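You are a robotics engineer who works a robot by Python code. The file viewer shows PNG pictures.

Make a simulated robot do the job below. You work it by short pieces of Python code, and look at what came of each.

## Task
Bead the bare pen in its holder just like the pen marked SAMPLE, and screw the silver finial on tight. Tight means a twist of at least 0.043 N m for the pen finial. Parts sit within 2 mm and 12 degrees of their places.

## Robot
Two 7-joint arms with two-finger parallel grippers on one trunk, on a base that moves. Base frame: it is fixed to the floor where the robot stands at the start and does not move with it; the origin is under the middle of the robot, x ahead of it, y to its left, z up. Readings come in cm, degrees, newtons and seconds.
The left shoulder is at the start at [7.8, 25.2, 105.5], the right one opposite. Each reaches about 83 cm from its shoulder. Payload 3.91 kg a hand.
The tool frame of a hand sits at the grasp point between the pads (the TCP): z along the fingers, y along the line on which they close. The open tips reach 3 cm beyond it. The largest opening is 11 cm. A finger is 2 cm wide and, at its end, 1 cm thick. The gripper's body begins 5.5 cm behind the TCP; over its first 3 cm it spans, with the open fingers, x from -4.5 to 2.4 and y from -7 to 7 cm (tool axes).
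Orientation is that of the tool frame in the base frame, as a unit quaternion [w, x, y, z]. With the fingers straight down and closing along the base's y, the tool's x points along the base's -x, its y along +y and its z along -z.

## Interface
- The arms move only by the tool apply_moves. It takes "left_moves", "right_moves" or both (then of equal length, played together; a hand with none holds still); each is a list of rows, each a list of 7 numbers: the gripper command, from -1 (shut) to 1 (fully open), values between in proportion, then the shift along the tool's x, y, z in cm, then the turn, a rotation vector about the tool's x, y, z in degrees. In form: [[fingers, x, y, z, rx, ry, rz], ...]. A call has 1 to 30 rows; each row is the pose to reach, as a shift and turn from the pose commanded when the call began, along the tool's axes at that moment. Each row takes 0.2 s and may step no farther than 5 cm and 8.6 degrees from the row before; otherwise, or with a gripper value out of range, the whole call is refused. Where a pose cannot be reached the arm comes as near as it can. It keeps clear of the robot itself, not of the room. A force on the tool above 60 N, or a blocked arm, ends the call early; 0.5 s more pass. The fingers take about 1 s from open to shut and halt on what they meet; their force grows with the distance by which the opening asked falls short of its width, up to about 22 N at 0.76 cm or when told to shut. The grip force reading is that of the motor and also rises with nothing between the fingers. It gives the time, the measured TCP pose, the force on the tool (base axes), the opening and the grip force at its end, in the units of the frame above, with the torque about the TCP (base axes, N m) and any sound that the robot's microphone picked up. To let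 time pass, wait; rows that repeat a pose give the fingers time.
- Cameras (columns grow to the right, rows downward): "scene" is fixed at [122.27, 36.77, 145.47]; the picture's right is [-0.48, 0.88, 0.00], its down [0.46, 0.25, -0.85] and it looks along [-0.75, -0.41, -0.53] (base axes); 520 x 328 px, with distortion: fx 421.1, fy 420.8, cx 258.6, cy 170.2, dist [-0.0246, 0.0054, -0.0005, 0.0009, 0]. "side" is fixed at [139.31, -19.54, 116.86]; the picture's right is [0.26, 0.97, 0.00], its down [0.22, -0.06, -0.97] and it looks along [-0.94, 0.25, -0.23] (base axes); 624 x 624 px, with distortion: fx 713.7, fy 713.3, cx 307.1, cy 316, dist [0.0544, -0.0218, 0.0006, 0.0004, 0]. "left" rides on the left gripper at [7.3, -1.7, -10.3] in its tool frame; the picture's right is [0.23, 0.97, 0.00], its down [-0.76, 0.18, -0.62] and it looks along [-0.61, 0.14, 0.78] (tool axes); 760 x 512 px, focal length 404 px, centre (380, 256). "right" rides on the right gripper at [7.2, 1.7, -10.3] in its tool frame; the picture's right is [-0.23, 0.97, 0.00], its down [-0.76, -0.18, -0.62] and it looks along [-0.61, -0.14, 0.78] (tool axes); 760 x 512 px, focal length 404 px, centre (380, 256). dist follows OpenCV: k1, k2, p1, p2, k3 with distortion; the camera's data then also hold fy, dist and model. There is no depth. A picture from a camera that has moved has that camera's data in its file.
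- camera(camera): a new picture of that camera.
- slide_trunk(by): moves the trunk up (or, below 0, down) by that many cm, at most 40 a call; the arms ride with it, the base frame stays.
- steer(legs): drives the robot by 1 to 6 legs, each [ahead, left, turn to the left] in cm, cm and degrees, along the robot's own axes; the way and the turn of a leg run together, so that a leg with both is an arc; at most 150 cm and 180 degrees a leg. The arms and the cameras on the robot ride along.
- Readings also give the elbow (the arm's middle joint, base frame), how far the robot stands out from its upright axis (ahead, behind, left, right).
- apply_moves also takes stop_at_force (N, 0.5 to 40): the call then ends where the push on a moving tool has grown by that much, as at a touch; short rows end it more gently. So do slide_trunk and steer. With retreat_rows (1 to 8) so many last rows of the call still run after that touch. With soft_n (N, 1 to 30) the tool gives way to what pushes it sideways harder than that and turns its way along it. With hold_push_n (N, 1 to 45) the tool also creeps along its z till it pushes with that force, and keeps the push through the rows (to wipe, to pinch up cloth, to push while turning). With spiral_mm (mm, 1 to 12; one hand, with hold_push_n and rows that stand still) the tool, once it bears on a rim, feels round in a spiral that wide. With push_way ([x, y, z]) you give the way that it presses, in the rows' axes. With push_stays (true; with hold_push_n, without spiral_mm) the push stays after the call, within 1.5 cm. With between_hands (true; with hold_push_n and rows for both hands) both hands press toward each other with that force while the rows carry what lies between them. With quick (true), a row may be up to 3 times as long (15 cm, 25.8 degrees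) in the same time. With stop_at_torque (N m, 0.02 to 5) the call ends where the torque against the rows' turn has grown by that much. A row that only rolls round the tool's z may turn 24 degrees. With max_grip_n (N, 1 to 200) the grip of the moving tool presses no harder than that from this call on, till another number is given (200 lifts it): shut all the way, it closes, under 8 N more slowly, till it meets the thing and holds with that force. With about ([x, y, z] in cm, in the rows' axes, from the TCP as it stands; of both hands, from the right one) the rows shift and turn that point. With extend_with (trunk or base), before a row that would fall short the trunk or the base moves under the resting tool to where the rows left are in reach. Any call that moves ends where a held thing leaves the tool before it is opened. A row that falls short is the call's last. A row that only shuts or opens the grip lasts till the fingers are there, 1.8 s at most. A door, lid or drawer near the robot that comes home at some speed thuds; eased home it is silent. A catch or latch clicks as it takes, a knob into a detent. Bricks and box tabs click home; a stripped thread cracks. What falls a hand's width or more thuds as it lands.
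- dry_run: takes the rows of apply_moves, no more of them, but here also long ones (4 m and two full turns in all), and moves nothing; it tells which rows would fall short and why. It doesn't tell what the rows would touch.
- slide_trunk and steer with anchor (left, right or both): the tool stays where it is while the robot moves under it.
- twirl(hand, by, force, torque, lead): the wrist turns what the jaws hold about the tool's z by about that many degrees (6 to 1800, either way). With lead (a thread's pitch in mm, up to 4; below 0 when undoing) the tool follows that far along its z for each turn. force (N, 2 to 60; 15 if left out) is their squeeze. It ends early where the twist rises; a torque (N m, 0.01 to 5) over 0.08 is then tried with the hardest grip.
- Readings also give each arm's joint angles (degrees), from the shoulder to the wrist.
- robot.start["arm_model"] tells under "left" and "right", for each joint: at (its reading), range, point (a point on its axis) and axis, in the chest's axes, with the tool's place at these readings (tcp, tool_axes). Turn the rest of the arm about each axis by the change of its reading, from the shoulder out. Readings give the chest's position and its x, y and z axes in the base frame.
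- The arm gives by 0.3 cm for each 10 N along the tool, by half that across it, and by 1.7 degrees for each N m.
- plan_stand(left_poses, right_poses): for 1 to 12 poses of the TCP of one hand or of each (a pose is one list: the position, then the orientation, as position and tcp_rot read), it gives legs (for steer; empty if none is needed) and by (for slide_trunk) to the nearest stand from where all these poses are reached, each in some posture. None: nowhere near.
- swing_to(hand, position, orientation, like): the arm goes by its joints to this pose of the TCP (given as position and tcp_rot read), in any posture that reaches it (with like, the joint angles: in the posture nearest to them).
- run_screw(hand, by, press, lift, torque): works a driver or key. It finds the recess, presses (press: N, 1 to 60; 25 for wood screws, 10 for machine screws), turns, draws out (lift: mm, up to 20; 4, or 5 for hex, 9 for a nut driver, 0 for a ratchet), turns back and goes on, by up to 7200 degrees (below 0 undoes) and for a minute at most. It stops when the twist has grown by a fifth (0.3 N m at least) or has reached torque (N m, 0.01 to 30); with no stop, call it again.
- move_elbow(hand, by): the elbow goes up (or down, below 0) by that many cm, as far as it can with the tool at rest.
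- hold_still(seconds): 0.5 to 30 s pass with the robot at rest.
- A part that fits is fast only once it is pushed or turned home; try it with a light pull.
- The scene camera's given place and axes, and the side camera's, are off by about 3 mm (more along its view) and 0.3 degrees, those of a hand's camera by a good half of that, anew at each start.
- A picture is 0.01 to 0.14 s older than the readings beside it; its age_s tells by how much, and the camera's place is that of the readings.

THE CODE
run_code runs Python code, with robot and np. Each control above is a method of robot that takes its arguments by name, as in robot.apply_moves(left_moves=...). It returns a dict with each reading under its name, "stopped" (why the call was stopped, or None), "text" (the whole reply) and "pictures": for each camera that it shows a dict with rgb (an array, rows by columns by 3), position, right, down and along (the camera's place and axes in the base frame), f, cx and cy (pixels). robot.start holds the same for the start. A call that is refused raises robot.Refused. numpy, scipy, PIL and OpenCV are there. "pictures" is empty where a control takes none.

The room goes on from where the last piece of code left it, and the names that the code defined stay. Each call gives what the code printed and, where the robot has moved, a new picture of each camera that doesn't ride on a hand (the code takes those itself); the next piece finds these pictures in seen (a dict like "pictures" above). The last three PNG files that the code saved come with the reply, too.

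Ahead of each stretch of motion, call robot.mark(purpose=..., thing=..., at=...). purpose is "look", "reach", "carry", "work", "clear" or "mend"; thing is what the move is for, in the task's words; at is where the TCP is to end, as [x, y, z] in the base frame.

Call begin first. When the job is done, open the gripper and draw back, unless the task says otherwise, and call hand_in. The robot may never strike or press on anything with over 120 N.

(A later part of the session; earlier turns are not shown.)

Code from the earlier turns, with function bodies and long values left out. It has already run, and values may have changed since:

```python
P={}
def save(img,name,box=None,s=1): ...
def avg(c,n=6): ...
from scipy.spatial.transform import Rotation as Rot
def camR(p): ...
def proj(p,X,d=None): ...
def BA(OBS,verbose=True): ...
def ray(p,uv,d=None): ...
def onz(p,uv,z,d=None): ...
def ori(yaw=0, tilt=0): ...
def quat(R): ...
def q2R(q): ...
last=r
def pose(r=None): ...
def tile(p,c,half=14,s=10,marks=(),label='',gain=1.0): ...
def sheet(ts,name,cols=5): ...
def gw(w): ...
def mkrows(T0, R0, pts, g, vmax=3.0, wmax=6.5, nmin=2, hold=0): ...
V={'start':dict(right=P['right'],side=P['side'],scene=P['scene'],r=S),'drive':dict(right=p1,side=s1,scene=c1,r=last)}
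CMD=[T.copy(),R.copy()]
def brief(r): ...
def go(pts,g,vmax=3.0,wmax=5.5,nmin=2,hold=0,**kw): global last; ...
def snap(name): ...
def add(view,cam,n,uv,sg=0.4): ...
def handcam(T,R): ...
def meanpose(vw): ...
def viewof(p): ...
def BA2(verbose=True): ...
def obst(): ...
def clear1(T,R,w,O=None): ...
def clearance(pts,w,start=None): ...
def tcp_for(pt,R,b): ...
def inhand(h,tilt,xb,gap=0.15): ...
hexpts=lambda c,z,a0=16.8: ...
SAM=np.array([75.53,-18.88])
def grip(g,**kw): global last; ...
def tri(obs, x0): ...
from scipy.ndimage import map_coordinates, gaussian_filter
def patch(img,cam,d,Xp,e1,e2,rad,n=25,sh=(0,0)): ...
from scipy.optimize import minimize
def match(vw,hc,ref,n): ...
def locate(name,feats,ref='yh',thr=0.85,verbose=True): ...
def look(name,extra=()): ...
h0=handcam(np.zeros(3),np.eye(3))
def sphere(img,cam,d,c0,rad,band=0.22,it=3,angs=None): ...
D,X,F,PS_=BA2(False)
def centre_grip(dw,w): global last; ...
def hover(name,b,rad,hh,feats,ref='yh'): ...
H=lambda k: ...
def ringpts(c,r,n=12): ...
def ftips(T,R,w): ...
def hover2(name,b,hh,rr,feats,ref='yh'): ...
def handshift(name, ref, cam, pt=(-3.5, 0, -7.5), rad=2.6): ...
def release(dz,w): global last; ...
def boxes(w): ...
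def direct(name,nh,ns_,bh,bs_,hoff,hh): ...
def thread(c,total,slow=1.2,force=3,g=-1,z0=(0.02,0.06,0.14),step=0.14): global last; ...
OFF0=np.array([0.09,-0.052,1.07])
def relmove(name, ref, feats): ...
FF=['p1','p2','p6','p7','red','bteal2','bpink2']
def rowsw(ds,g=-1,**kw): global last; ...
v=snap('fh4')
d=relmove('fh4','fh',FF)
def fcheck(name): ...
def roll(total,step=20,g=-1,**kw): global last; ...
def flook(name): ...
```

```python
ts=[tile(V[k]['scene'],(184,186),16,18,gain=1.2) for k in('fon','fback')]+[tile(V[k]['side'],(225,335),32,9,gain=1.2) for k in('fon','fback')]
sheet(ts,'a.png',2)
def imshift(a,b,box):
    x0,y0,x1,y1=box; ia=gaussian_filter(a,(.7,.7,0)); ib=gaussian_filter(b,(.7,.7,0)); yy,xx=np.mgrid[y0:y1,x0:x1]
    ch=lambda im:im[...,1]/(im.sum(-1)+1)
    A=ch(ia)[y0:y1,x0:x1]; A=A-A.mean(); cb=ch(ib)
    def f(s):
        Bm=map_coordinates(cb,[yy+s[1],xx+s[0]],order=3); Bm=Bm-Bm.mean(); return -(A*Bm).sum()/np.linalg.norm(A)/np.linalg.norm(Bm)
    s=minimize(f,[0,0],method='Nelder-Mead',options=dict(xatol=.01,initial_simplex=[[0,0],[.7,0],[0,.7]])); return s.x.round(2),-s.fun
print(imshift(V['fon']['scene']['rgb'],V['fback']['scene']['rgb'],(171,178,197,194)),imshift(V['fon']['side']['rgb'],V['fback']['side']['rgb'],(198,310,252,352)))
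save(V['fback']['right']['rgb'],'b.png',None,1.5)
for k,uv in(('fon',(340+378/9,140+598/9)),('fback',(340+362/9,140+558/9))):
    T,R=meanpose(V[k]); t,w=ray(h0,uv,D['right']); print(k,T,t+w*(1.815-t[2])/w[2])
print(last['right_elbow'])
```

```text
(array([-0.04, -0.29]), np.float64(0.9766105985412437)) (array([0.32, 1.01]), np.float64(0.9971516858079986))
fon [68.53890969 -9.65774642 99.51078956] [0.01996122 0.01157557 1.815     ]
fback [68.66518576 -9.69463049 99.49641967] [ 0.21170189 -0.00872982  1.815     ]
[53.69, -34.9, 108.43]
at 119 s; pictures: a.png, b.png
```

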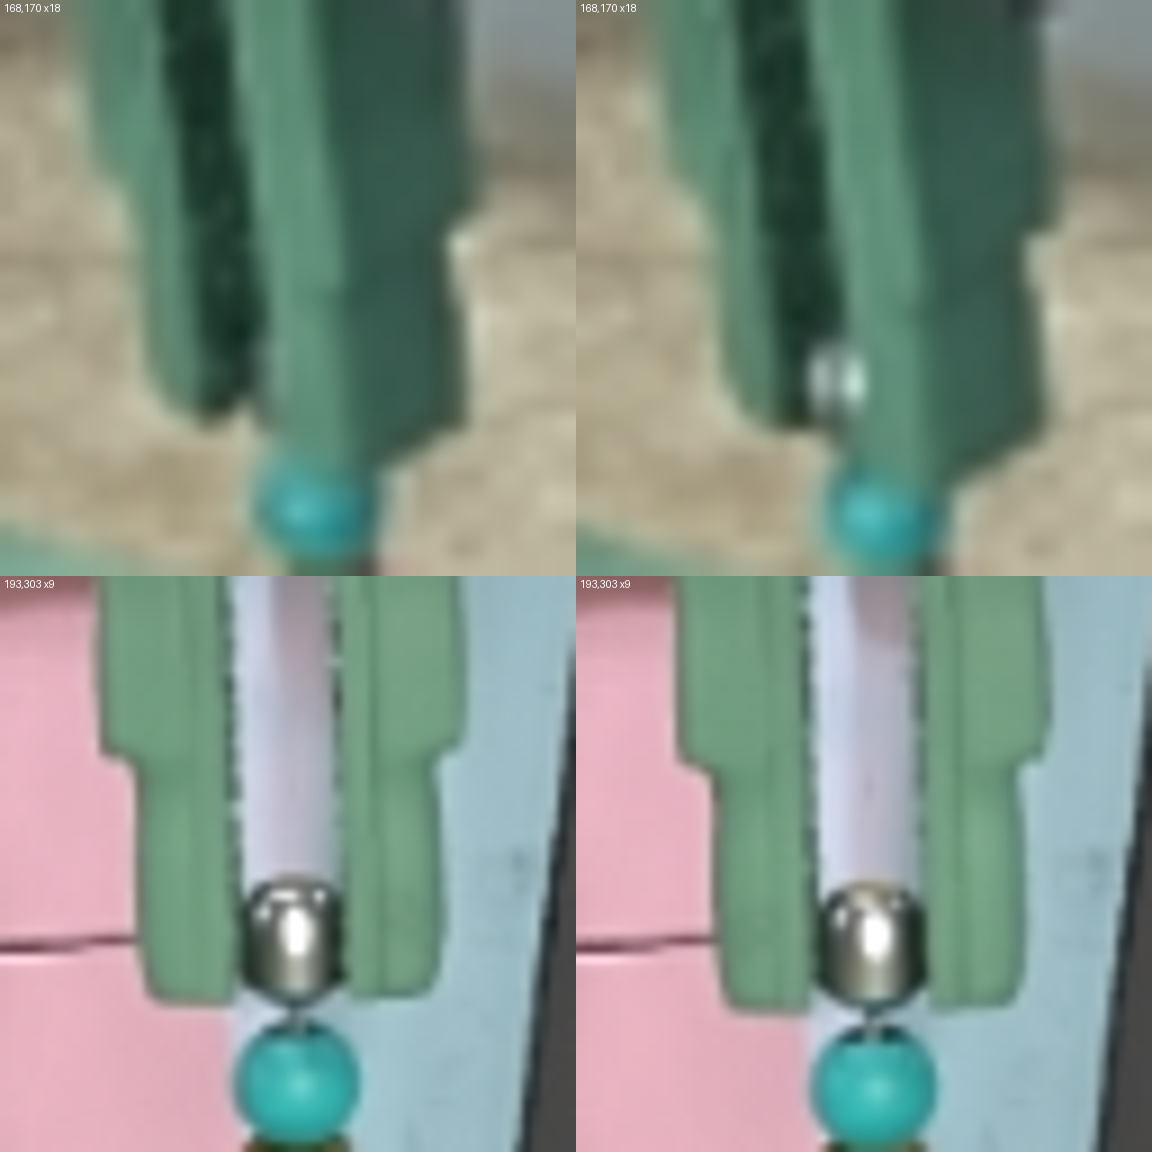

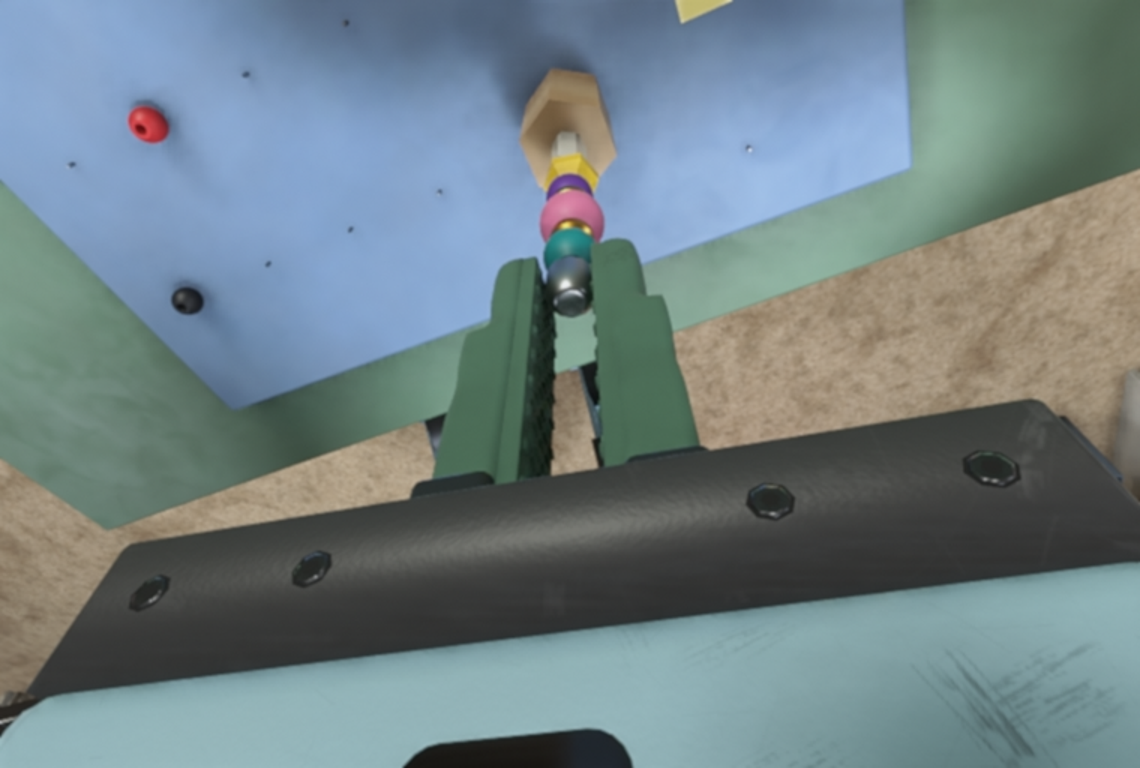

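```python
roll(260,step=15,hold_push_n=2.5,about=[0.11,0,0],stop_at_torque=0.09)
flook('ffwd')
```

```text
t 123.5 pos [68.69 -9.77 99.18] yaw -90.32 z [ 0.      0.0057 -1.    ] F [0.6, 0.0, 2.0] M [0.02, -0.02, 0.0] w 1.14 gf 22.3 stop None
   q [132.0, 50.4, -78.6, 112.9, 103.2, -104.2, 154.9] chest [28.65, 13.76, 106.63] cmd [68.69 -9.77 99.18]
   > right joints allow a turn about the tool's z of: [20.0, -320.0]
at 123 s; pictures: scene, side, a.png
```

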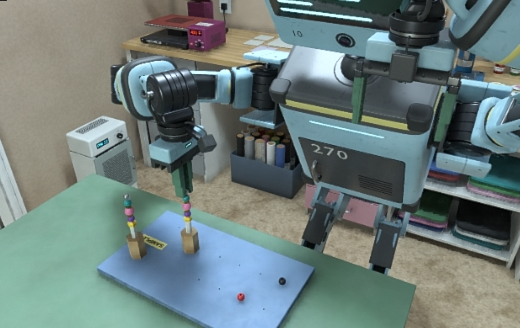

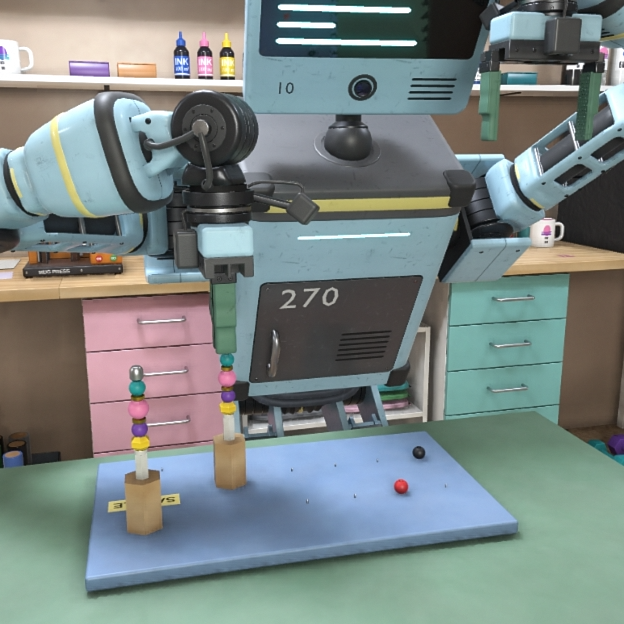

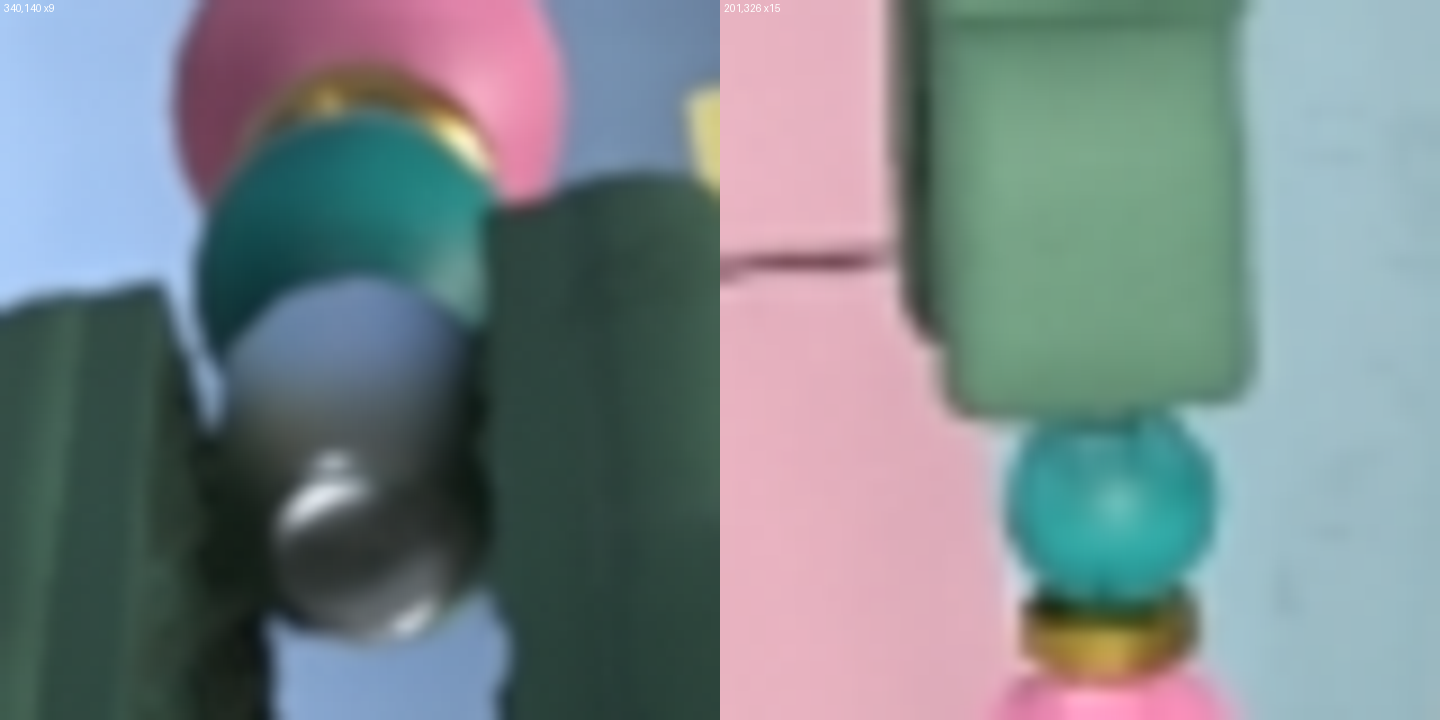

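```python
g=gw(2.0)
rows=[[g,0,0,0,0,0,0],[g,0.13,0,0,0,0,-8]]+[[g,0.13,0,0,0,0,float(a)] for a in np.linspace(-8,-260,12)[1:]]
last=robot.apply_moves(right_moves=rows); CMD[0],CMD[1]=pose(last); brief(last)
flook('fopen')
sheet([tile(V[k]['side'],(226,352),17,13,gain=1.2) for k in('fon','fback','fopen')]+[tile(V['fopen']['side'],(137,381),17,13,gain=1.2)],'b.png',4)
t,w=ray(h0,(381,205),D['right'])
```

```text
t 126.8 pos [68.8  -9.84 99.39] yaw 169.79 z [ 0. -0. -1.] F [-0.1, -0.5, -0.3] M [0.03, -0.01, -0.01] w 2.05 gf 0.2 stop None
   q [130.9, 49.7, -77.3, 112.5, 102.6, -105.3, -105.0] chest [28.66, 13.76, 106.64] cmd [68.8  -9.84 99.39]
   > right joints allow a turn about the tool's z of: [280.0, -70.0]
at 127 s; pictures: scene, side, a.png, b.png
```

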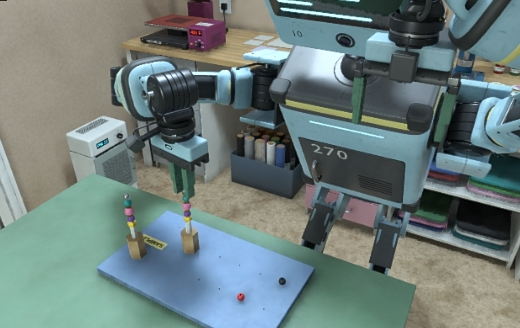

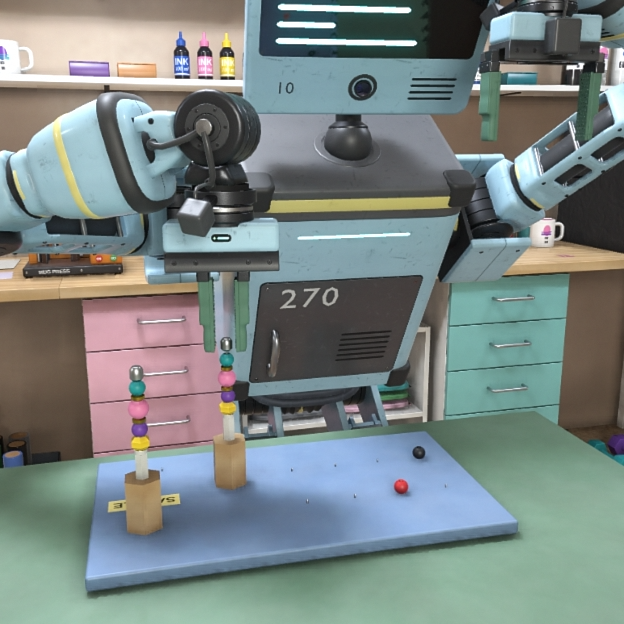

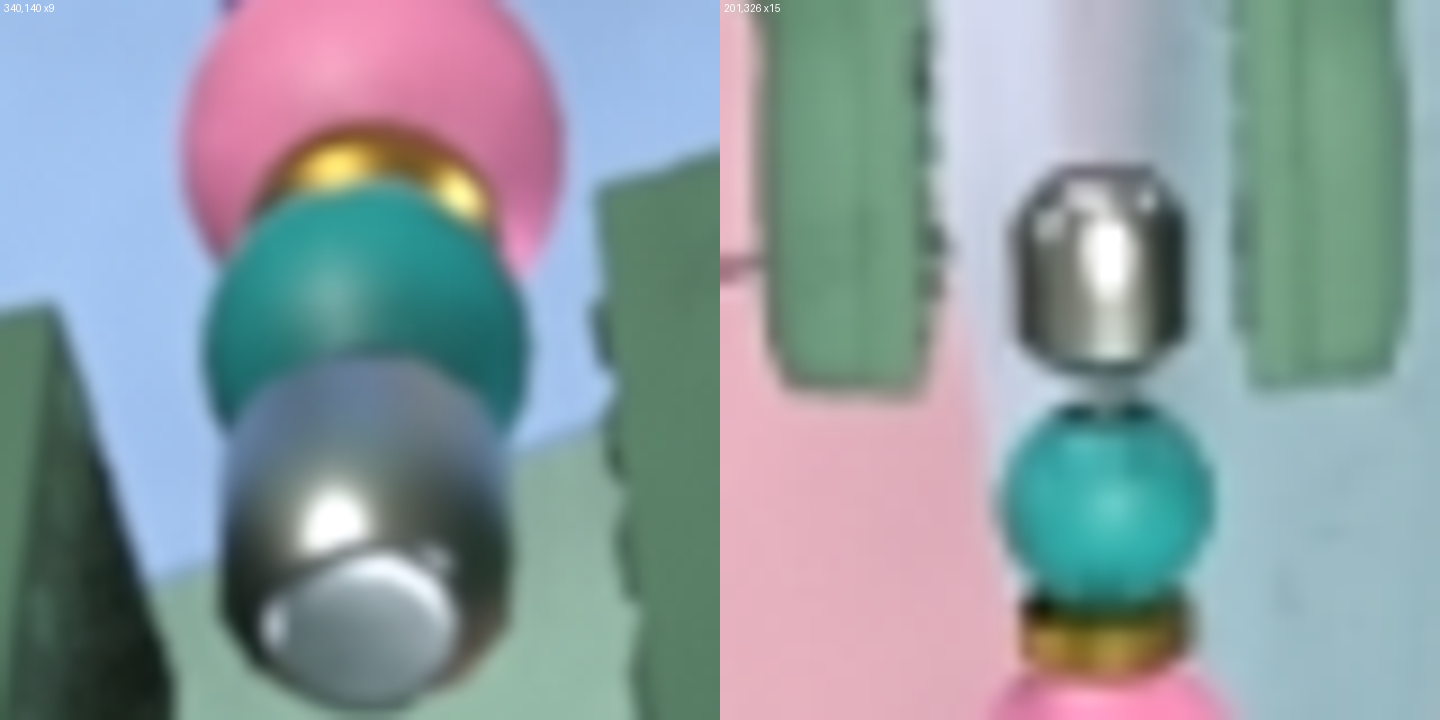

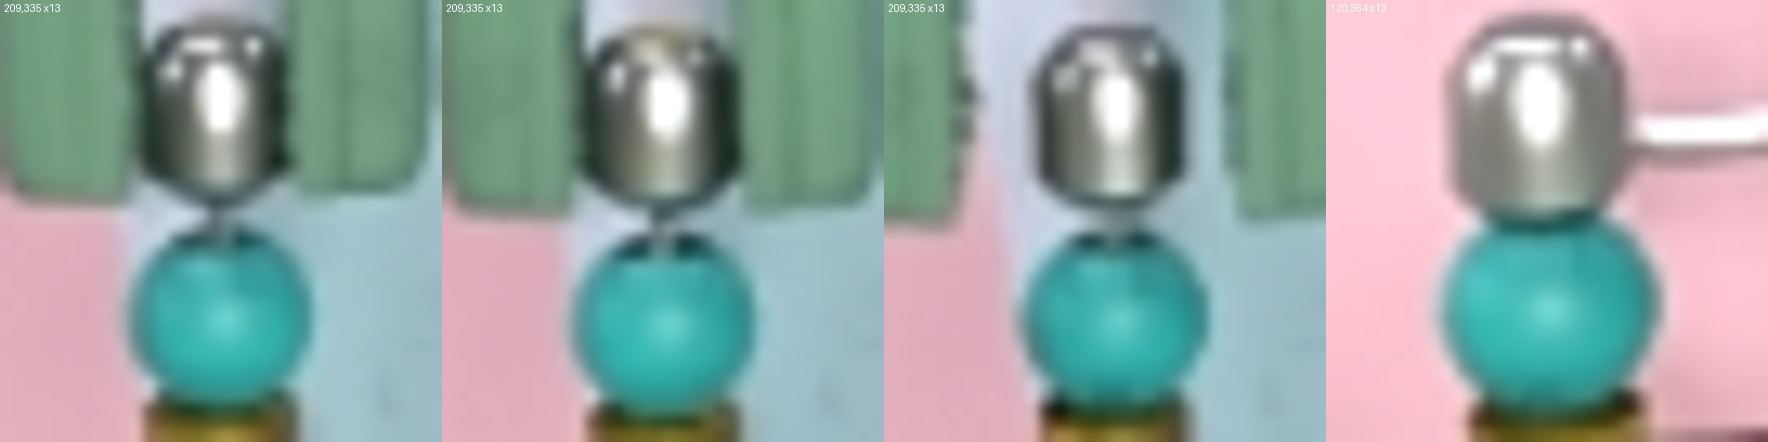

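```python
last=robot.apply_moves(right_moves=[[gw(1.7),-0.09,-0.04,0,0,0,0]]); brief(last)
last=robot.twirl(hand='right',by=1080,force=8,torque=0.06,lead=0.5); CMD[0],CMD[1]=pose(last); brief(last)
flook('ftw1')
```

```text
t 127.4 pos [68.65 -9.65 99.26] yaw 169.79 z [ 0. -0. -1.] F [-0.4, -0.2, -0.6] M [0.0, 0.0, -0.01] w 1.74 gf 0.1 stop None
   q [130.9, 49.7, -77.3, 112.7, 102.6, -105.3, -104.8] chest [28.65, 13.76, 106.64] cmd [68.8  -9.84 99.39]
   > right joints allow a turn about the tool's z of: [280.0, -70.0]
t 167.1 pos [68.65 -9.7  99.15] yaw -11.13 z [ 0.0073  0.0134 -0.9999] F [-0.9, -0.2, 0.5] M [0.0, -0.01, 0.01] w 2.08 gf 0.0 stop None
   q [116.5, 46.6, -59.3, 113.2, 96.8, -115.0, 77.9] chest [28.67, 13.63, 106.64] cmd [68.65 -9.7  99.15]
   > fingers rolled: 1080.0
   > strokes: 7
at 167 s; pictures: scene, side, a.png
```

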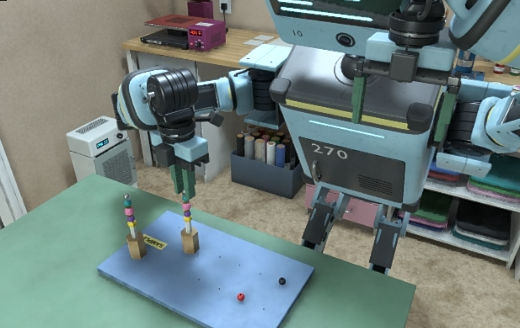

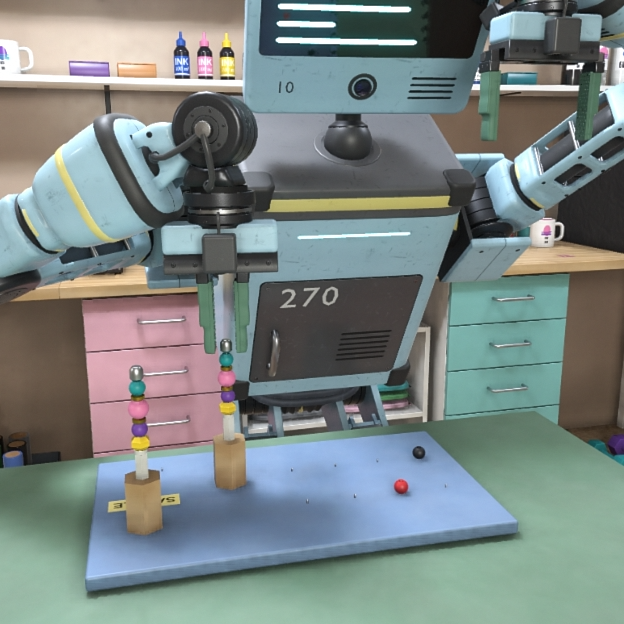

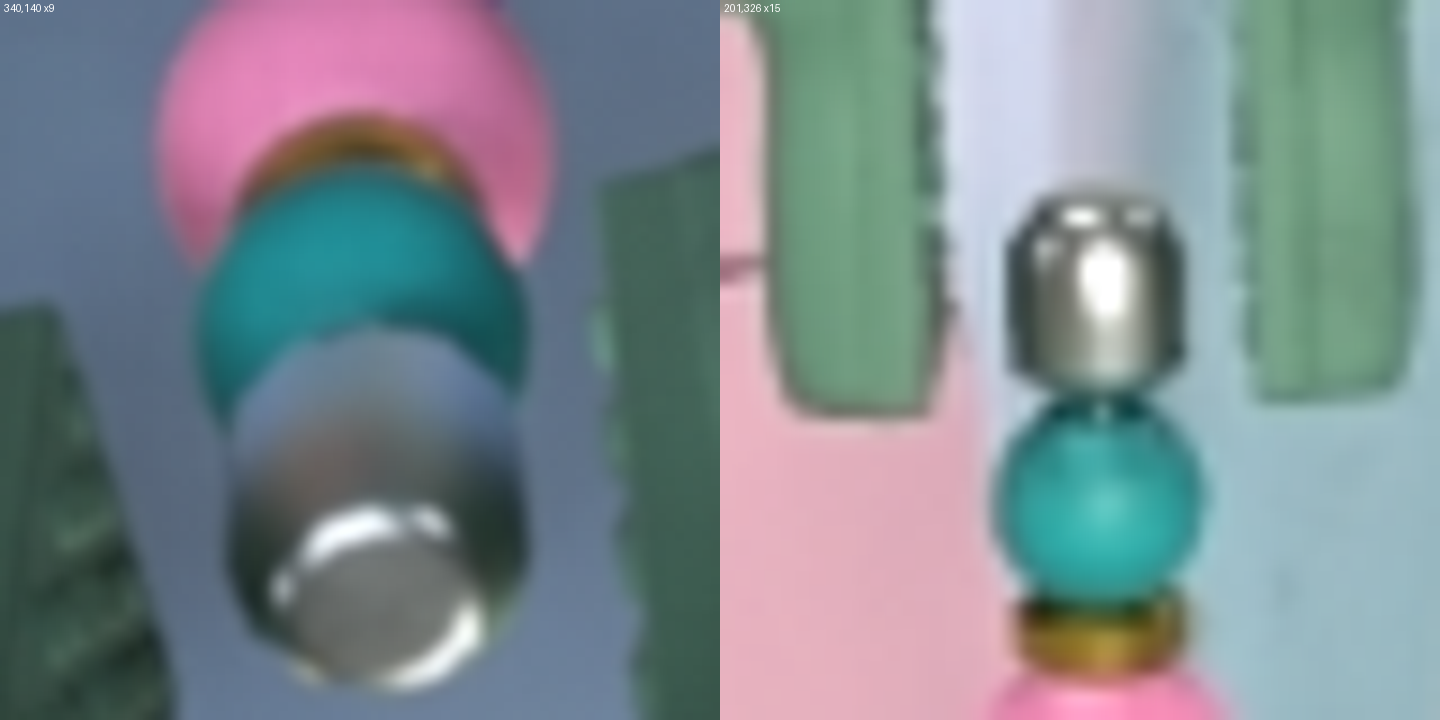

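```python
print(last['right_elbow'])
last=robot.move_elbow(hand='right',by=11); CMD[0],CMD[1]=pose(last); brief(last); print(last['right_elbow'])
flook('felb')
```

```text
[54.92, -34.1, 104.27]
t 168.6 pos [68.63 -9.7  99.15] yaw -11.13 z [ 0.0073  0.0134 -0.9999] F [0.0, -0.2, -0.3] M [-0.01, -0.01, -0.01] w 2.08 gf 0.0 stop None
   q [147.3, 50.8, -97.9, 113.2, 108.7, -93.6, 72.9] chest [28.76, 13.67, 106.63] cmd [68.63 -9.7  99.15]
[51.72, -35.45, 114.91]
at 169 s; pictures: scene, side, a.png
```

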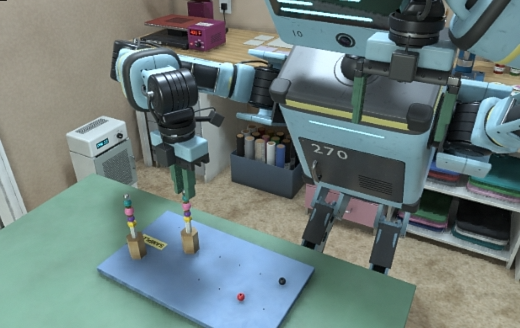

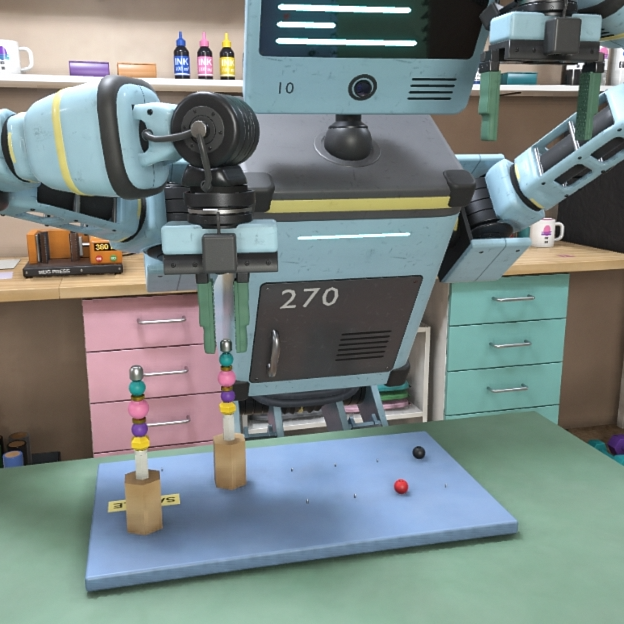

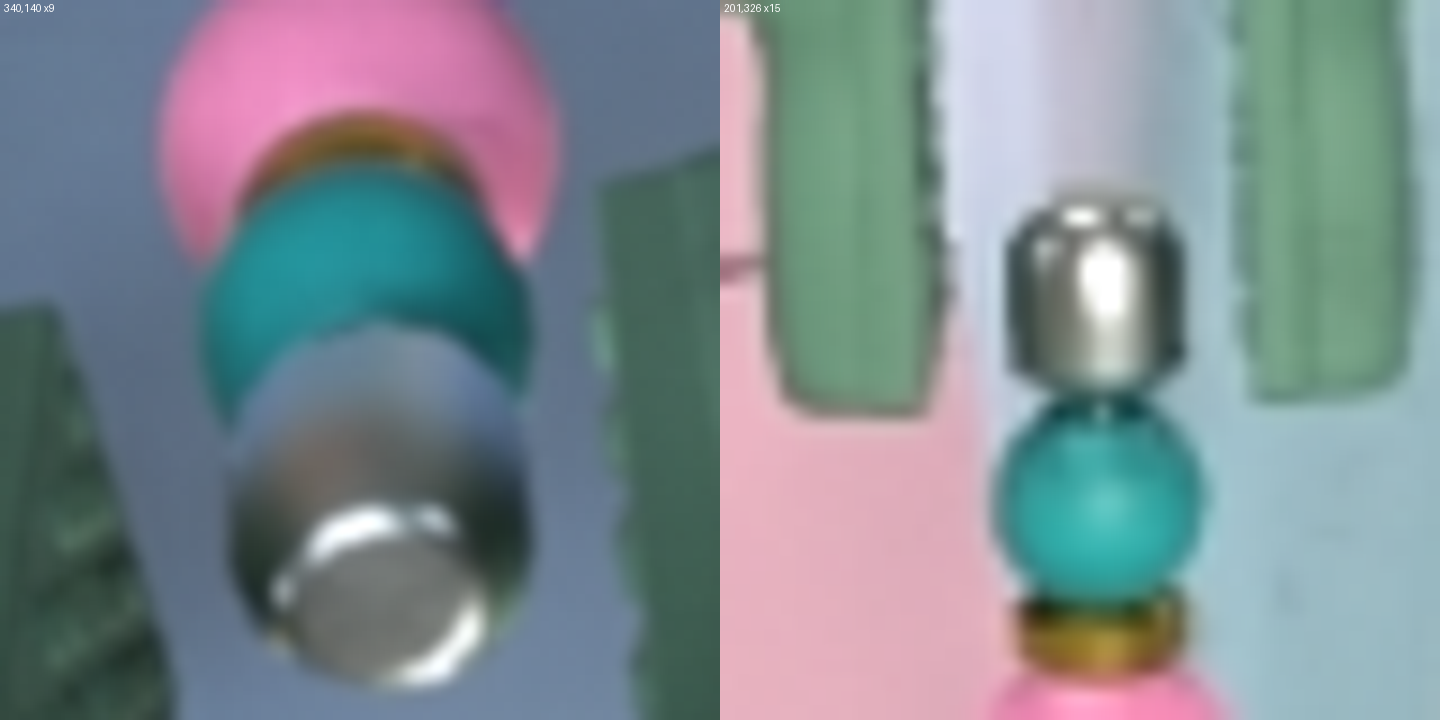

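```python
T,R=pose(); rv=np.degrees(Rot.from_matrix(R.T@ori(-11.1)).as_rotvec())*0.85; print(rv)
last=robot.apply_moves(right_moves=[[gw(1.75),0,0,0]+[float(x) for x in rv]],about=[0,0,2.4]); brief(last)
last=robot.twirl(hand='right',by=1260,force=8,torque=0.06,lead=0.5); CMD[0],CMD[1]=pose(last); brief(last)
flook('ftw2')
```

```text
[ 0.70707075  0.22495621 -0.03064031]
t 169.2 pos [68.65 -9.66 99.14] yaw -10.67 z [-0.0042 -0.0016 -1.    ] F [0.7, -0.3, 0.5] M [-0.01, 0.0, -0.01] w 1.76 gf 0.0 stop None
   q [147.2, 50.2, -97.9, 112.8, 108.8, -94.4, 72.7] chest [28.78, 13.67, 106.63] cmd [68.63 -9.7  99.15]
   > right joints allow a turn about the tool's z of: [100.0, -250.0]
t 190.3 pos [68.66 -9.75 99.14] yaw 77.09 z [ 0.0063  0.005  -1.    ] F [-0.8, -0.1, 0.2] M [0.04, -0.01, 0.0] w 1.94 gf 0.0 stop the twist at the wrist rose to the torque asked for
   q [125.0, 49.0, -69.9, 113.0, 100.1, -109.0, -11.4] chest [28.78, 13.66, 106.63] cmd [68.66 -9.75 99.14]
   > fingers rolled: 150.0
   > strokes: 4
   > stopped: the twist at the wrist rose to the torque asked for
at 190 s; pictures: scene, side, a.png
```

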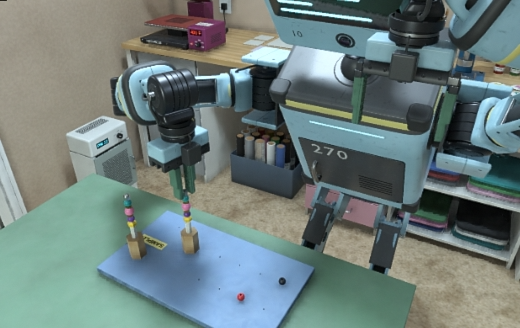

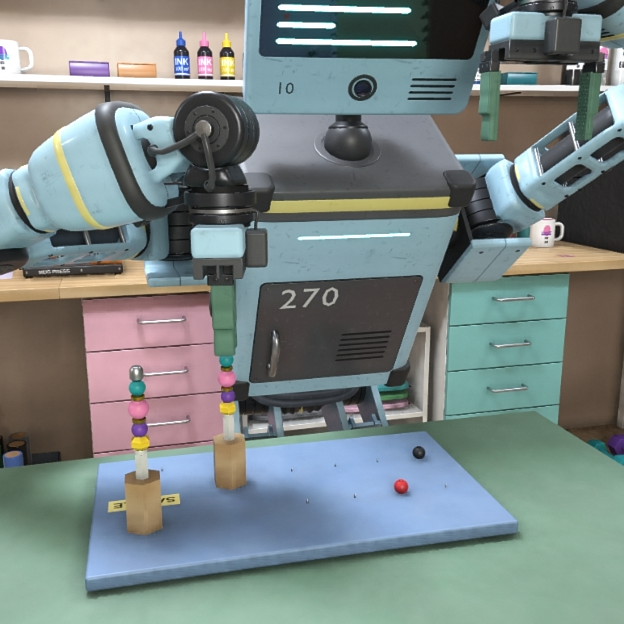

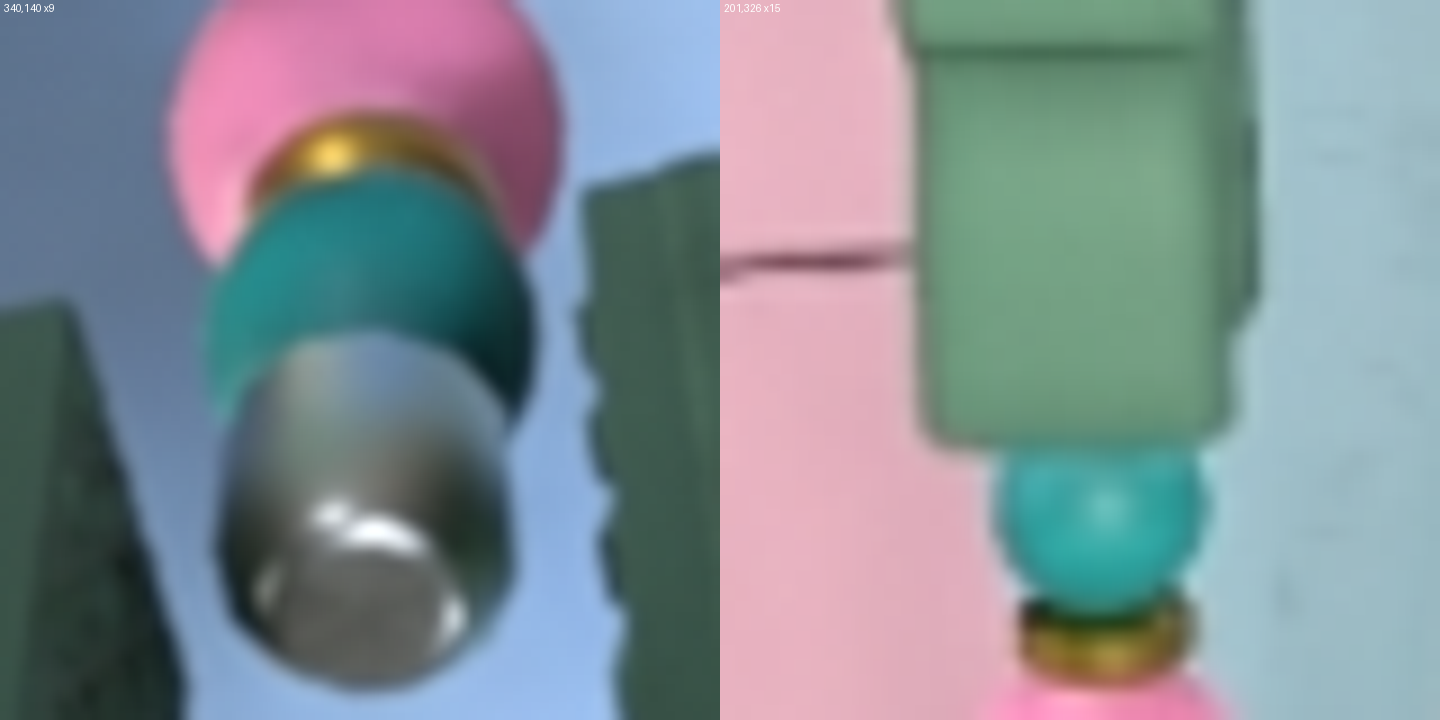

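```python
def zat(uv,x):
    t,w=ray(P['side'],uv,D['side']); return (t+w*(x-t[0])/w[0])[2].round(3)
print('highlight',zat((226.3,344.1),68.7),zat((136.6,372.1),75.51),'top',zat((225.2,340.4),68.7),zat((135.4,367.5),75.51))
s=V['ftw1']['side']
for n,z,rad in(('purple',91.42,.72),('pink',93.37,.93),('teal',95.42,.72)):
    a=sphere(s['rgb'],P['side'],D['side'],np.r_[68.72,-9.7,z],rad,angs=np.r_[-45:46:3,135:226:3])[0]; b=sphere(s['rgb'],P['side'],D['side'],np.r_[SAM,z],rad,angs=np.r_[-45:46:3,135:226:3])[0]
    print(n,zat(a,68.72),zat(b,75.51))
sheet([tile(V['drive']['side'],(190,440),105,4),tile(V['ftw2']['side'],(190,440),105,4)],'a.png')
print(last['text'])
```

```text
highlight 97.012 96.906 top 97.413 97.348
purple 91.389 91.413
pink 93.384 93.439
teal 95.385 95.431
time_s: 190.3
left_position: [63.46, 27.77, 120.12]
left_tcp_rot: [0.0, 0.0, 1.0, -0.001]
left_contact_force: [0.9, -0.8, -1.0]
left_mean force: [0.21, 0.0, -0.04]
left_torque: [0.01, -0.02, -0.03]
left_gripper_width: 11.02
left_gripper_force: 0.0
left_joint angles: [160.4, 30.6, -79.1, 93.1, 127.5, -115.2, 74.5]
left_elbow: [54.0, 53.33, 124.55]
right_position: [68.66, -9.75, 99.14]
right_tcp_rot: [0.004, -0.623, 0.782, 0.0]
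right_contact_force: [-0.8, -0.1, 0.2]
right_mean force: [0.13, 0.14, 0.04]
right_torque: [0.04, -0.01, 0.0]
right_gripper_width: 1.94
right_gripper_force: 0.0
right_joint angles: [125.0, 49.0, -69.9, 113.0, 100.1, -109.0, -11.4]
right_elbow: [53.98, -34.78, 107.71]
trunk travel left (down, up): [-31.7, 19.7]
robot x, y, heading: [22.84, 13.88, -0.5]
stands out: [52.2, 31.3, 46.8, 55.8]
chest position: [28.78, 13.66, 106.63]
chest axes: [[0.8417, -0.0032, -0.54], [0.0038, 1.0, 0.0], [0.54, -0.002, 0.8417]]
fingers rolled: 150.0
strokes: 4
stopped: the twist at the wrist rose to the torque asked for
at 190 s; pictures: a.png
```

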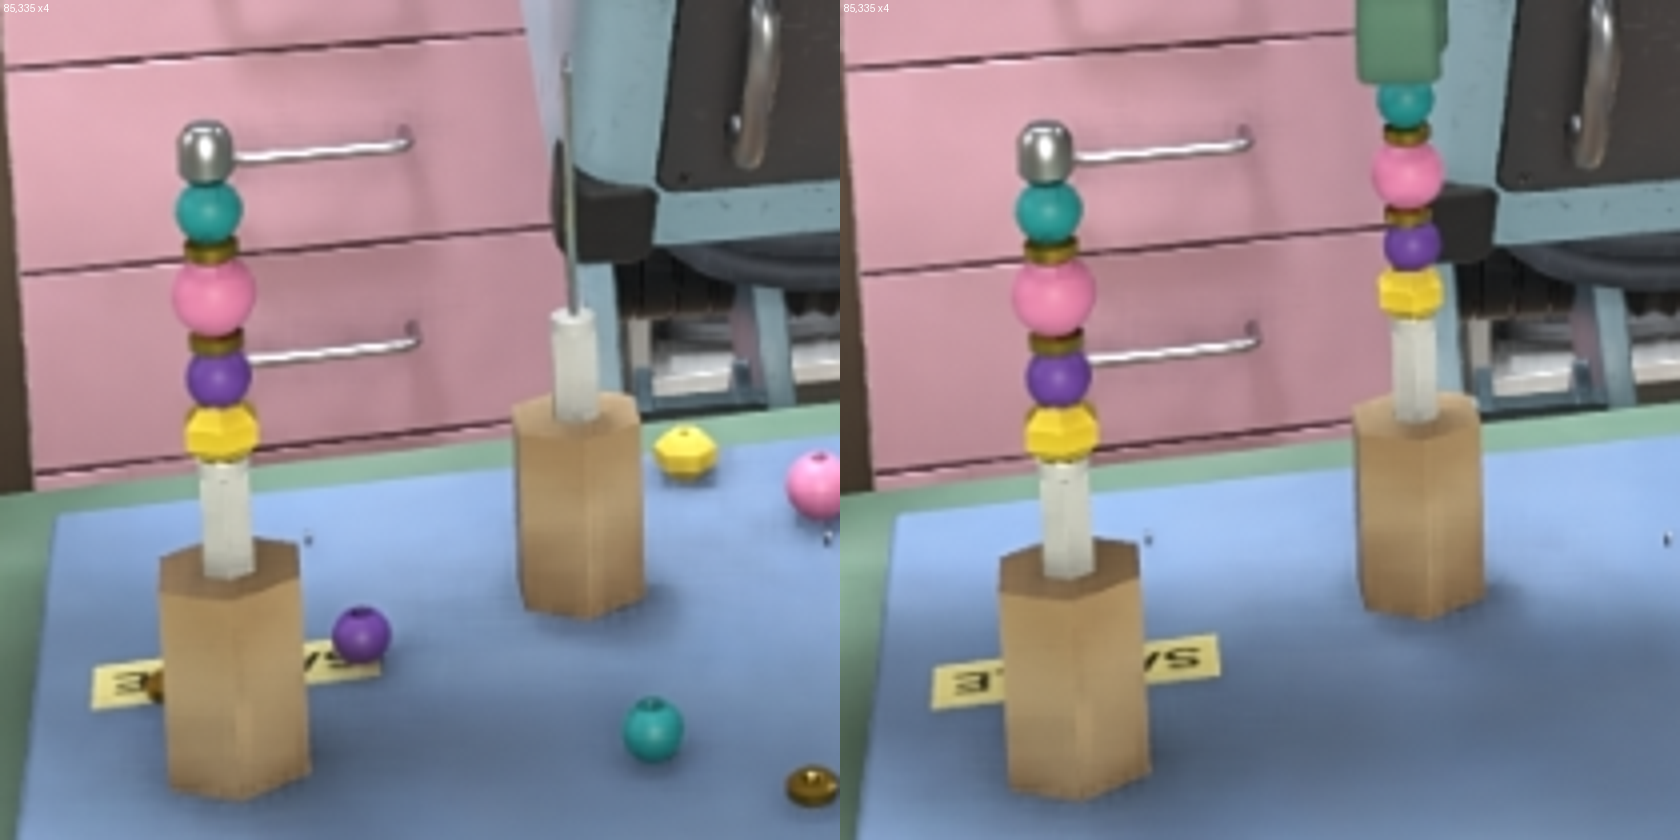

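```python
last=robot.apply_moves(right_moves=[[-1,0,-0.03,0,0,0,0]],max_grip_n=8); brief(last)
v0=snap('chk0')
roll(45,step=1.5,stop_at_torque=0.055)
ms=[last['right_torque']]
if last['stopped']:
    for i in range(4):
        last=robot.hold_still(seconds=0.5); ms.append(last['right_torque'])
print(ms,np.mean(ms,0)); print(last['text'])
flook('chk1')
sheet([tile(V[k]['right'],(380,160),60,6,gain=1.15) for k in('chk0','chk1')],'b.png')
```

```text
t 191.3 pos [68.67 -9.75 99.15] yaw 77.09 z [ 0.0078  0.0062 -0.9999] F [-0.1, 0.5, 0.0] M [-0.02, 0.06, -0.01] w 1.17 gf 9.3 stop None
   q [126.3, 49.2, -71.4, 112.9, 100.6, -108.2, -11.5] chest [28.69, 13.78, 106.6] cmd [68.66 -9.75 99.14]
   > right joints allow a turn about the tool's z of: [180.0, -160.0]
t 201.1 pos [68.68 -9.78 99.15] yaw 32.16 z [ 0.0022  0.0069 -1.    ] F [0.8, 1.3, 0.5] M [0.01, 0.0, 0.04] w 1.16 gf 8.6 stop None
   q [134.6, 50.5, -82.1, 112.8, 104.0, -102.3, 32.0] chest [28.68, 13.69, 106.62] cmd [68.68 -9.78 99.15]
   > right joints allow a turn about the tool's z of: [140.0, -200.0]
[[0.01, 0.0, 0.04]] [0.01 0.   0.04]
time_s: 201.1
left_position: [63.46, 27.77, 120.12]
left_tcp_rot: [0.0, 0.0, 1.0, -0.001]
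left_contact_force: [-0.5, 0.1, 0.4]
left_torque: [-0.02, -0.03, 0.01]
left_gripper_width: 11.02
left_gripper_force: 0.1
left_joint angles: [160.4, 30.6, -79.1, 93.1, 127.5, -115.2, 74.5]
left_elbow: [54.0, 53.33, 124.55]
right_position: [68.68, -9.78, 99.15]
right_tcp_rot: [0.002, -0.277, 0.961, 0.003]
right_contact_force: [0.8, 1.3, 0.5]
right_torque: [0.01, 0.0, 0.04]
right_gripper_width: 1.16
right_gripper_force: 8.6
right_joint angles: [134.6, 50.5, -82.1, 112.8, 104.0, -102.3, 32.0]
right_elbow: [53.3, -35.35, 110.61]
right joints allow a turn about the tool's z of: [140.0, -200.0]
trunk travel left (down, up): [-31.7, 19.7]
robot x, y, heading: [22.84, 13.88, -0.5]
stands out: [51.3, 31.3, 46.8, 55.8]
chest position: [28.68, 13.69, 106.62]
chest axes: [[0.8417, -0.0032, -0.5399], [0.0038, 1.0, 0.0], [0.5399, -0.002, 0.8417]]
at 201 s; pictures: scene, side, a.png, b.png
```

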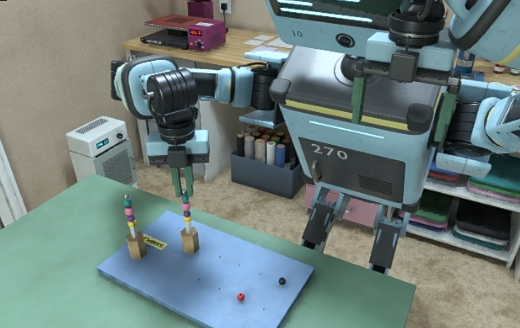

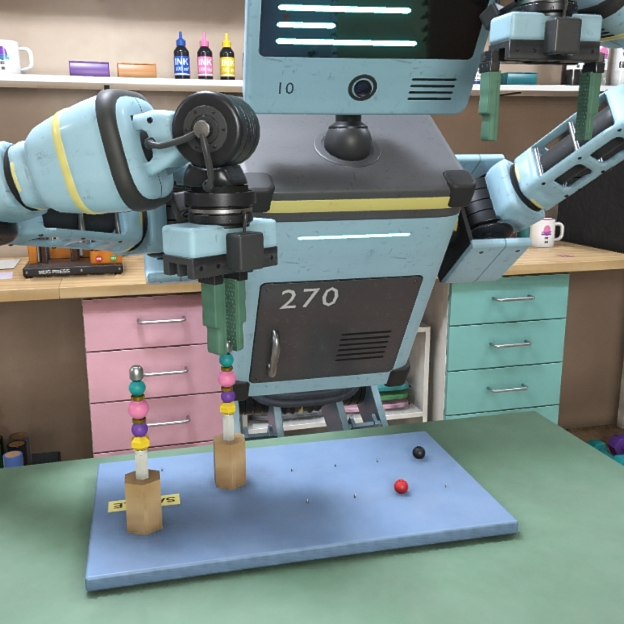

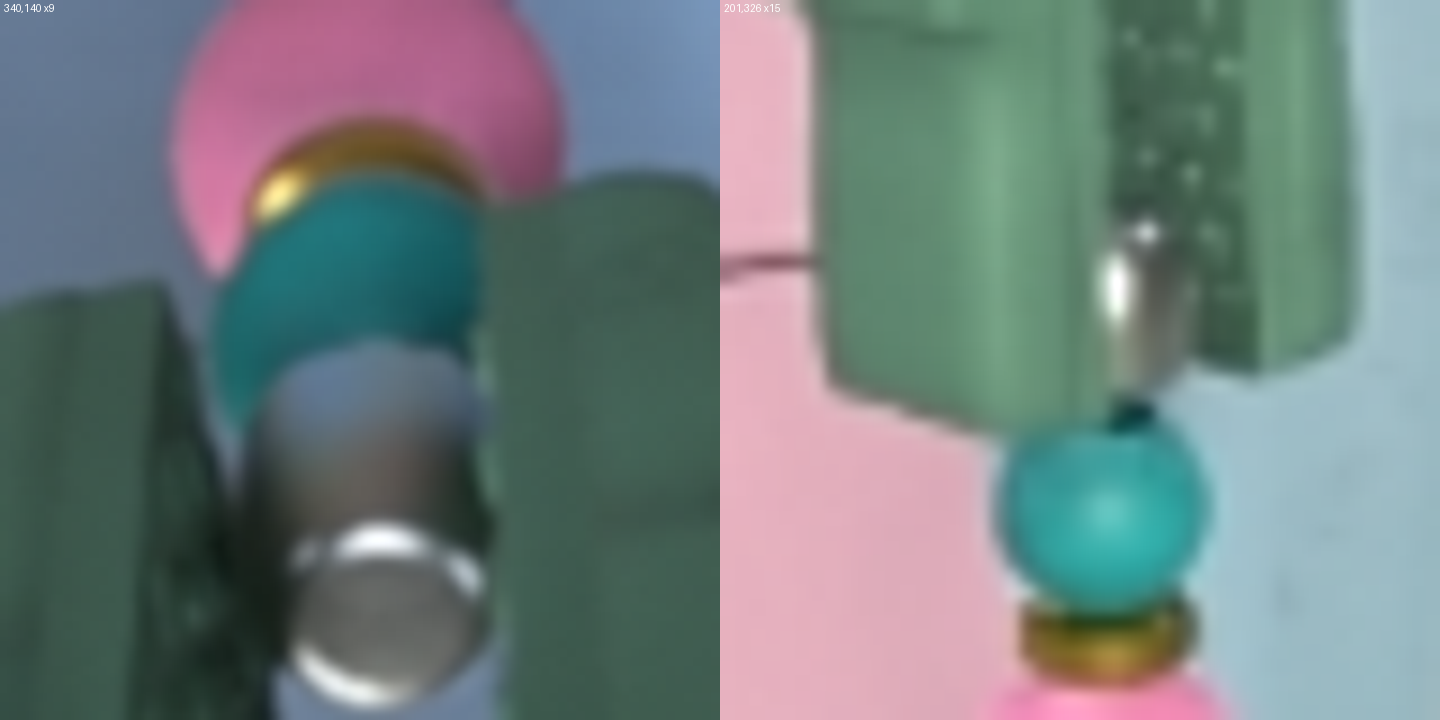

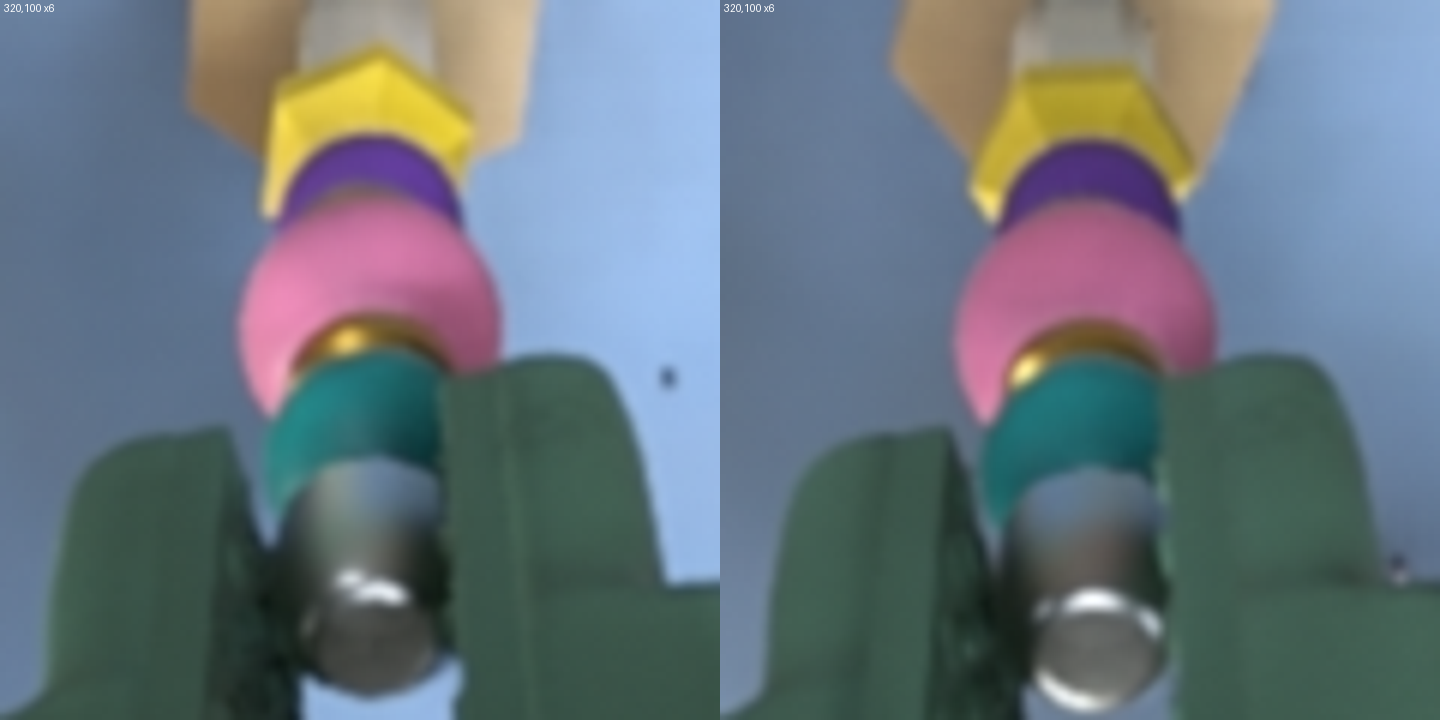

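```python
def twist(n=8):
    global last
    ms=[last['right_torque']]
    for i in range(n):
        last=robot.hold_still(seconds=0.5); ms.append(last['right_torque'])
    ms=np.array(ms); print('Mz',ms[:,2],'mean',ms.mean(0).round(3),'F',last['right_mean force']); return ms[:,2].mean()
twist()
free=[V[k]['r']['right_torque'][2] for k in V if k not in('chk0','chk1','yhover2')]; print(np.mean(free),np.std(free),len(free))
sheet([tile(V[k]['right'],(381,198),24,12,gain=1.6) for k in('ftw2','chk0','chk1')],'a.png')
```

```text
Mz [0.04 0.08 0.04 0.03 0.08 0.03 0.07 0.02 0.04] mean [-0.006 -0.001  0.048] F [-0.11, -0.05, 0.55]
-0.0013461538461538457 0.018400339268804276 52
at 205 s; pictures: scene, side, a.png
```

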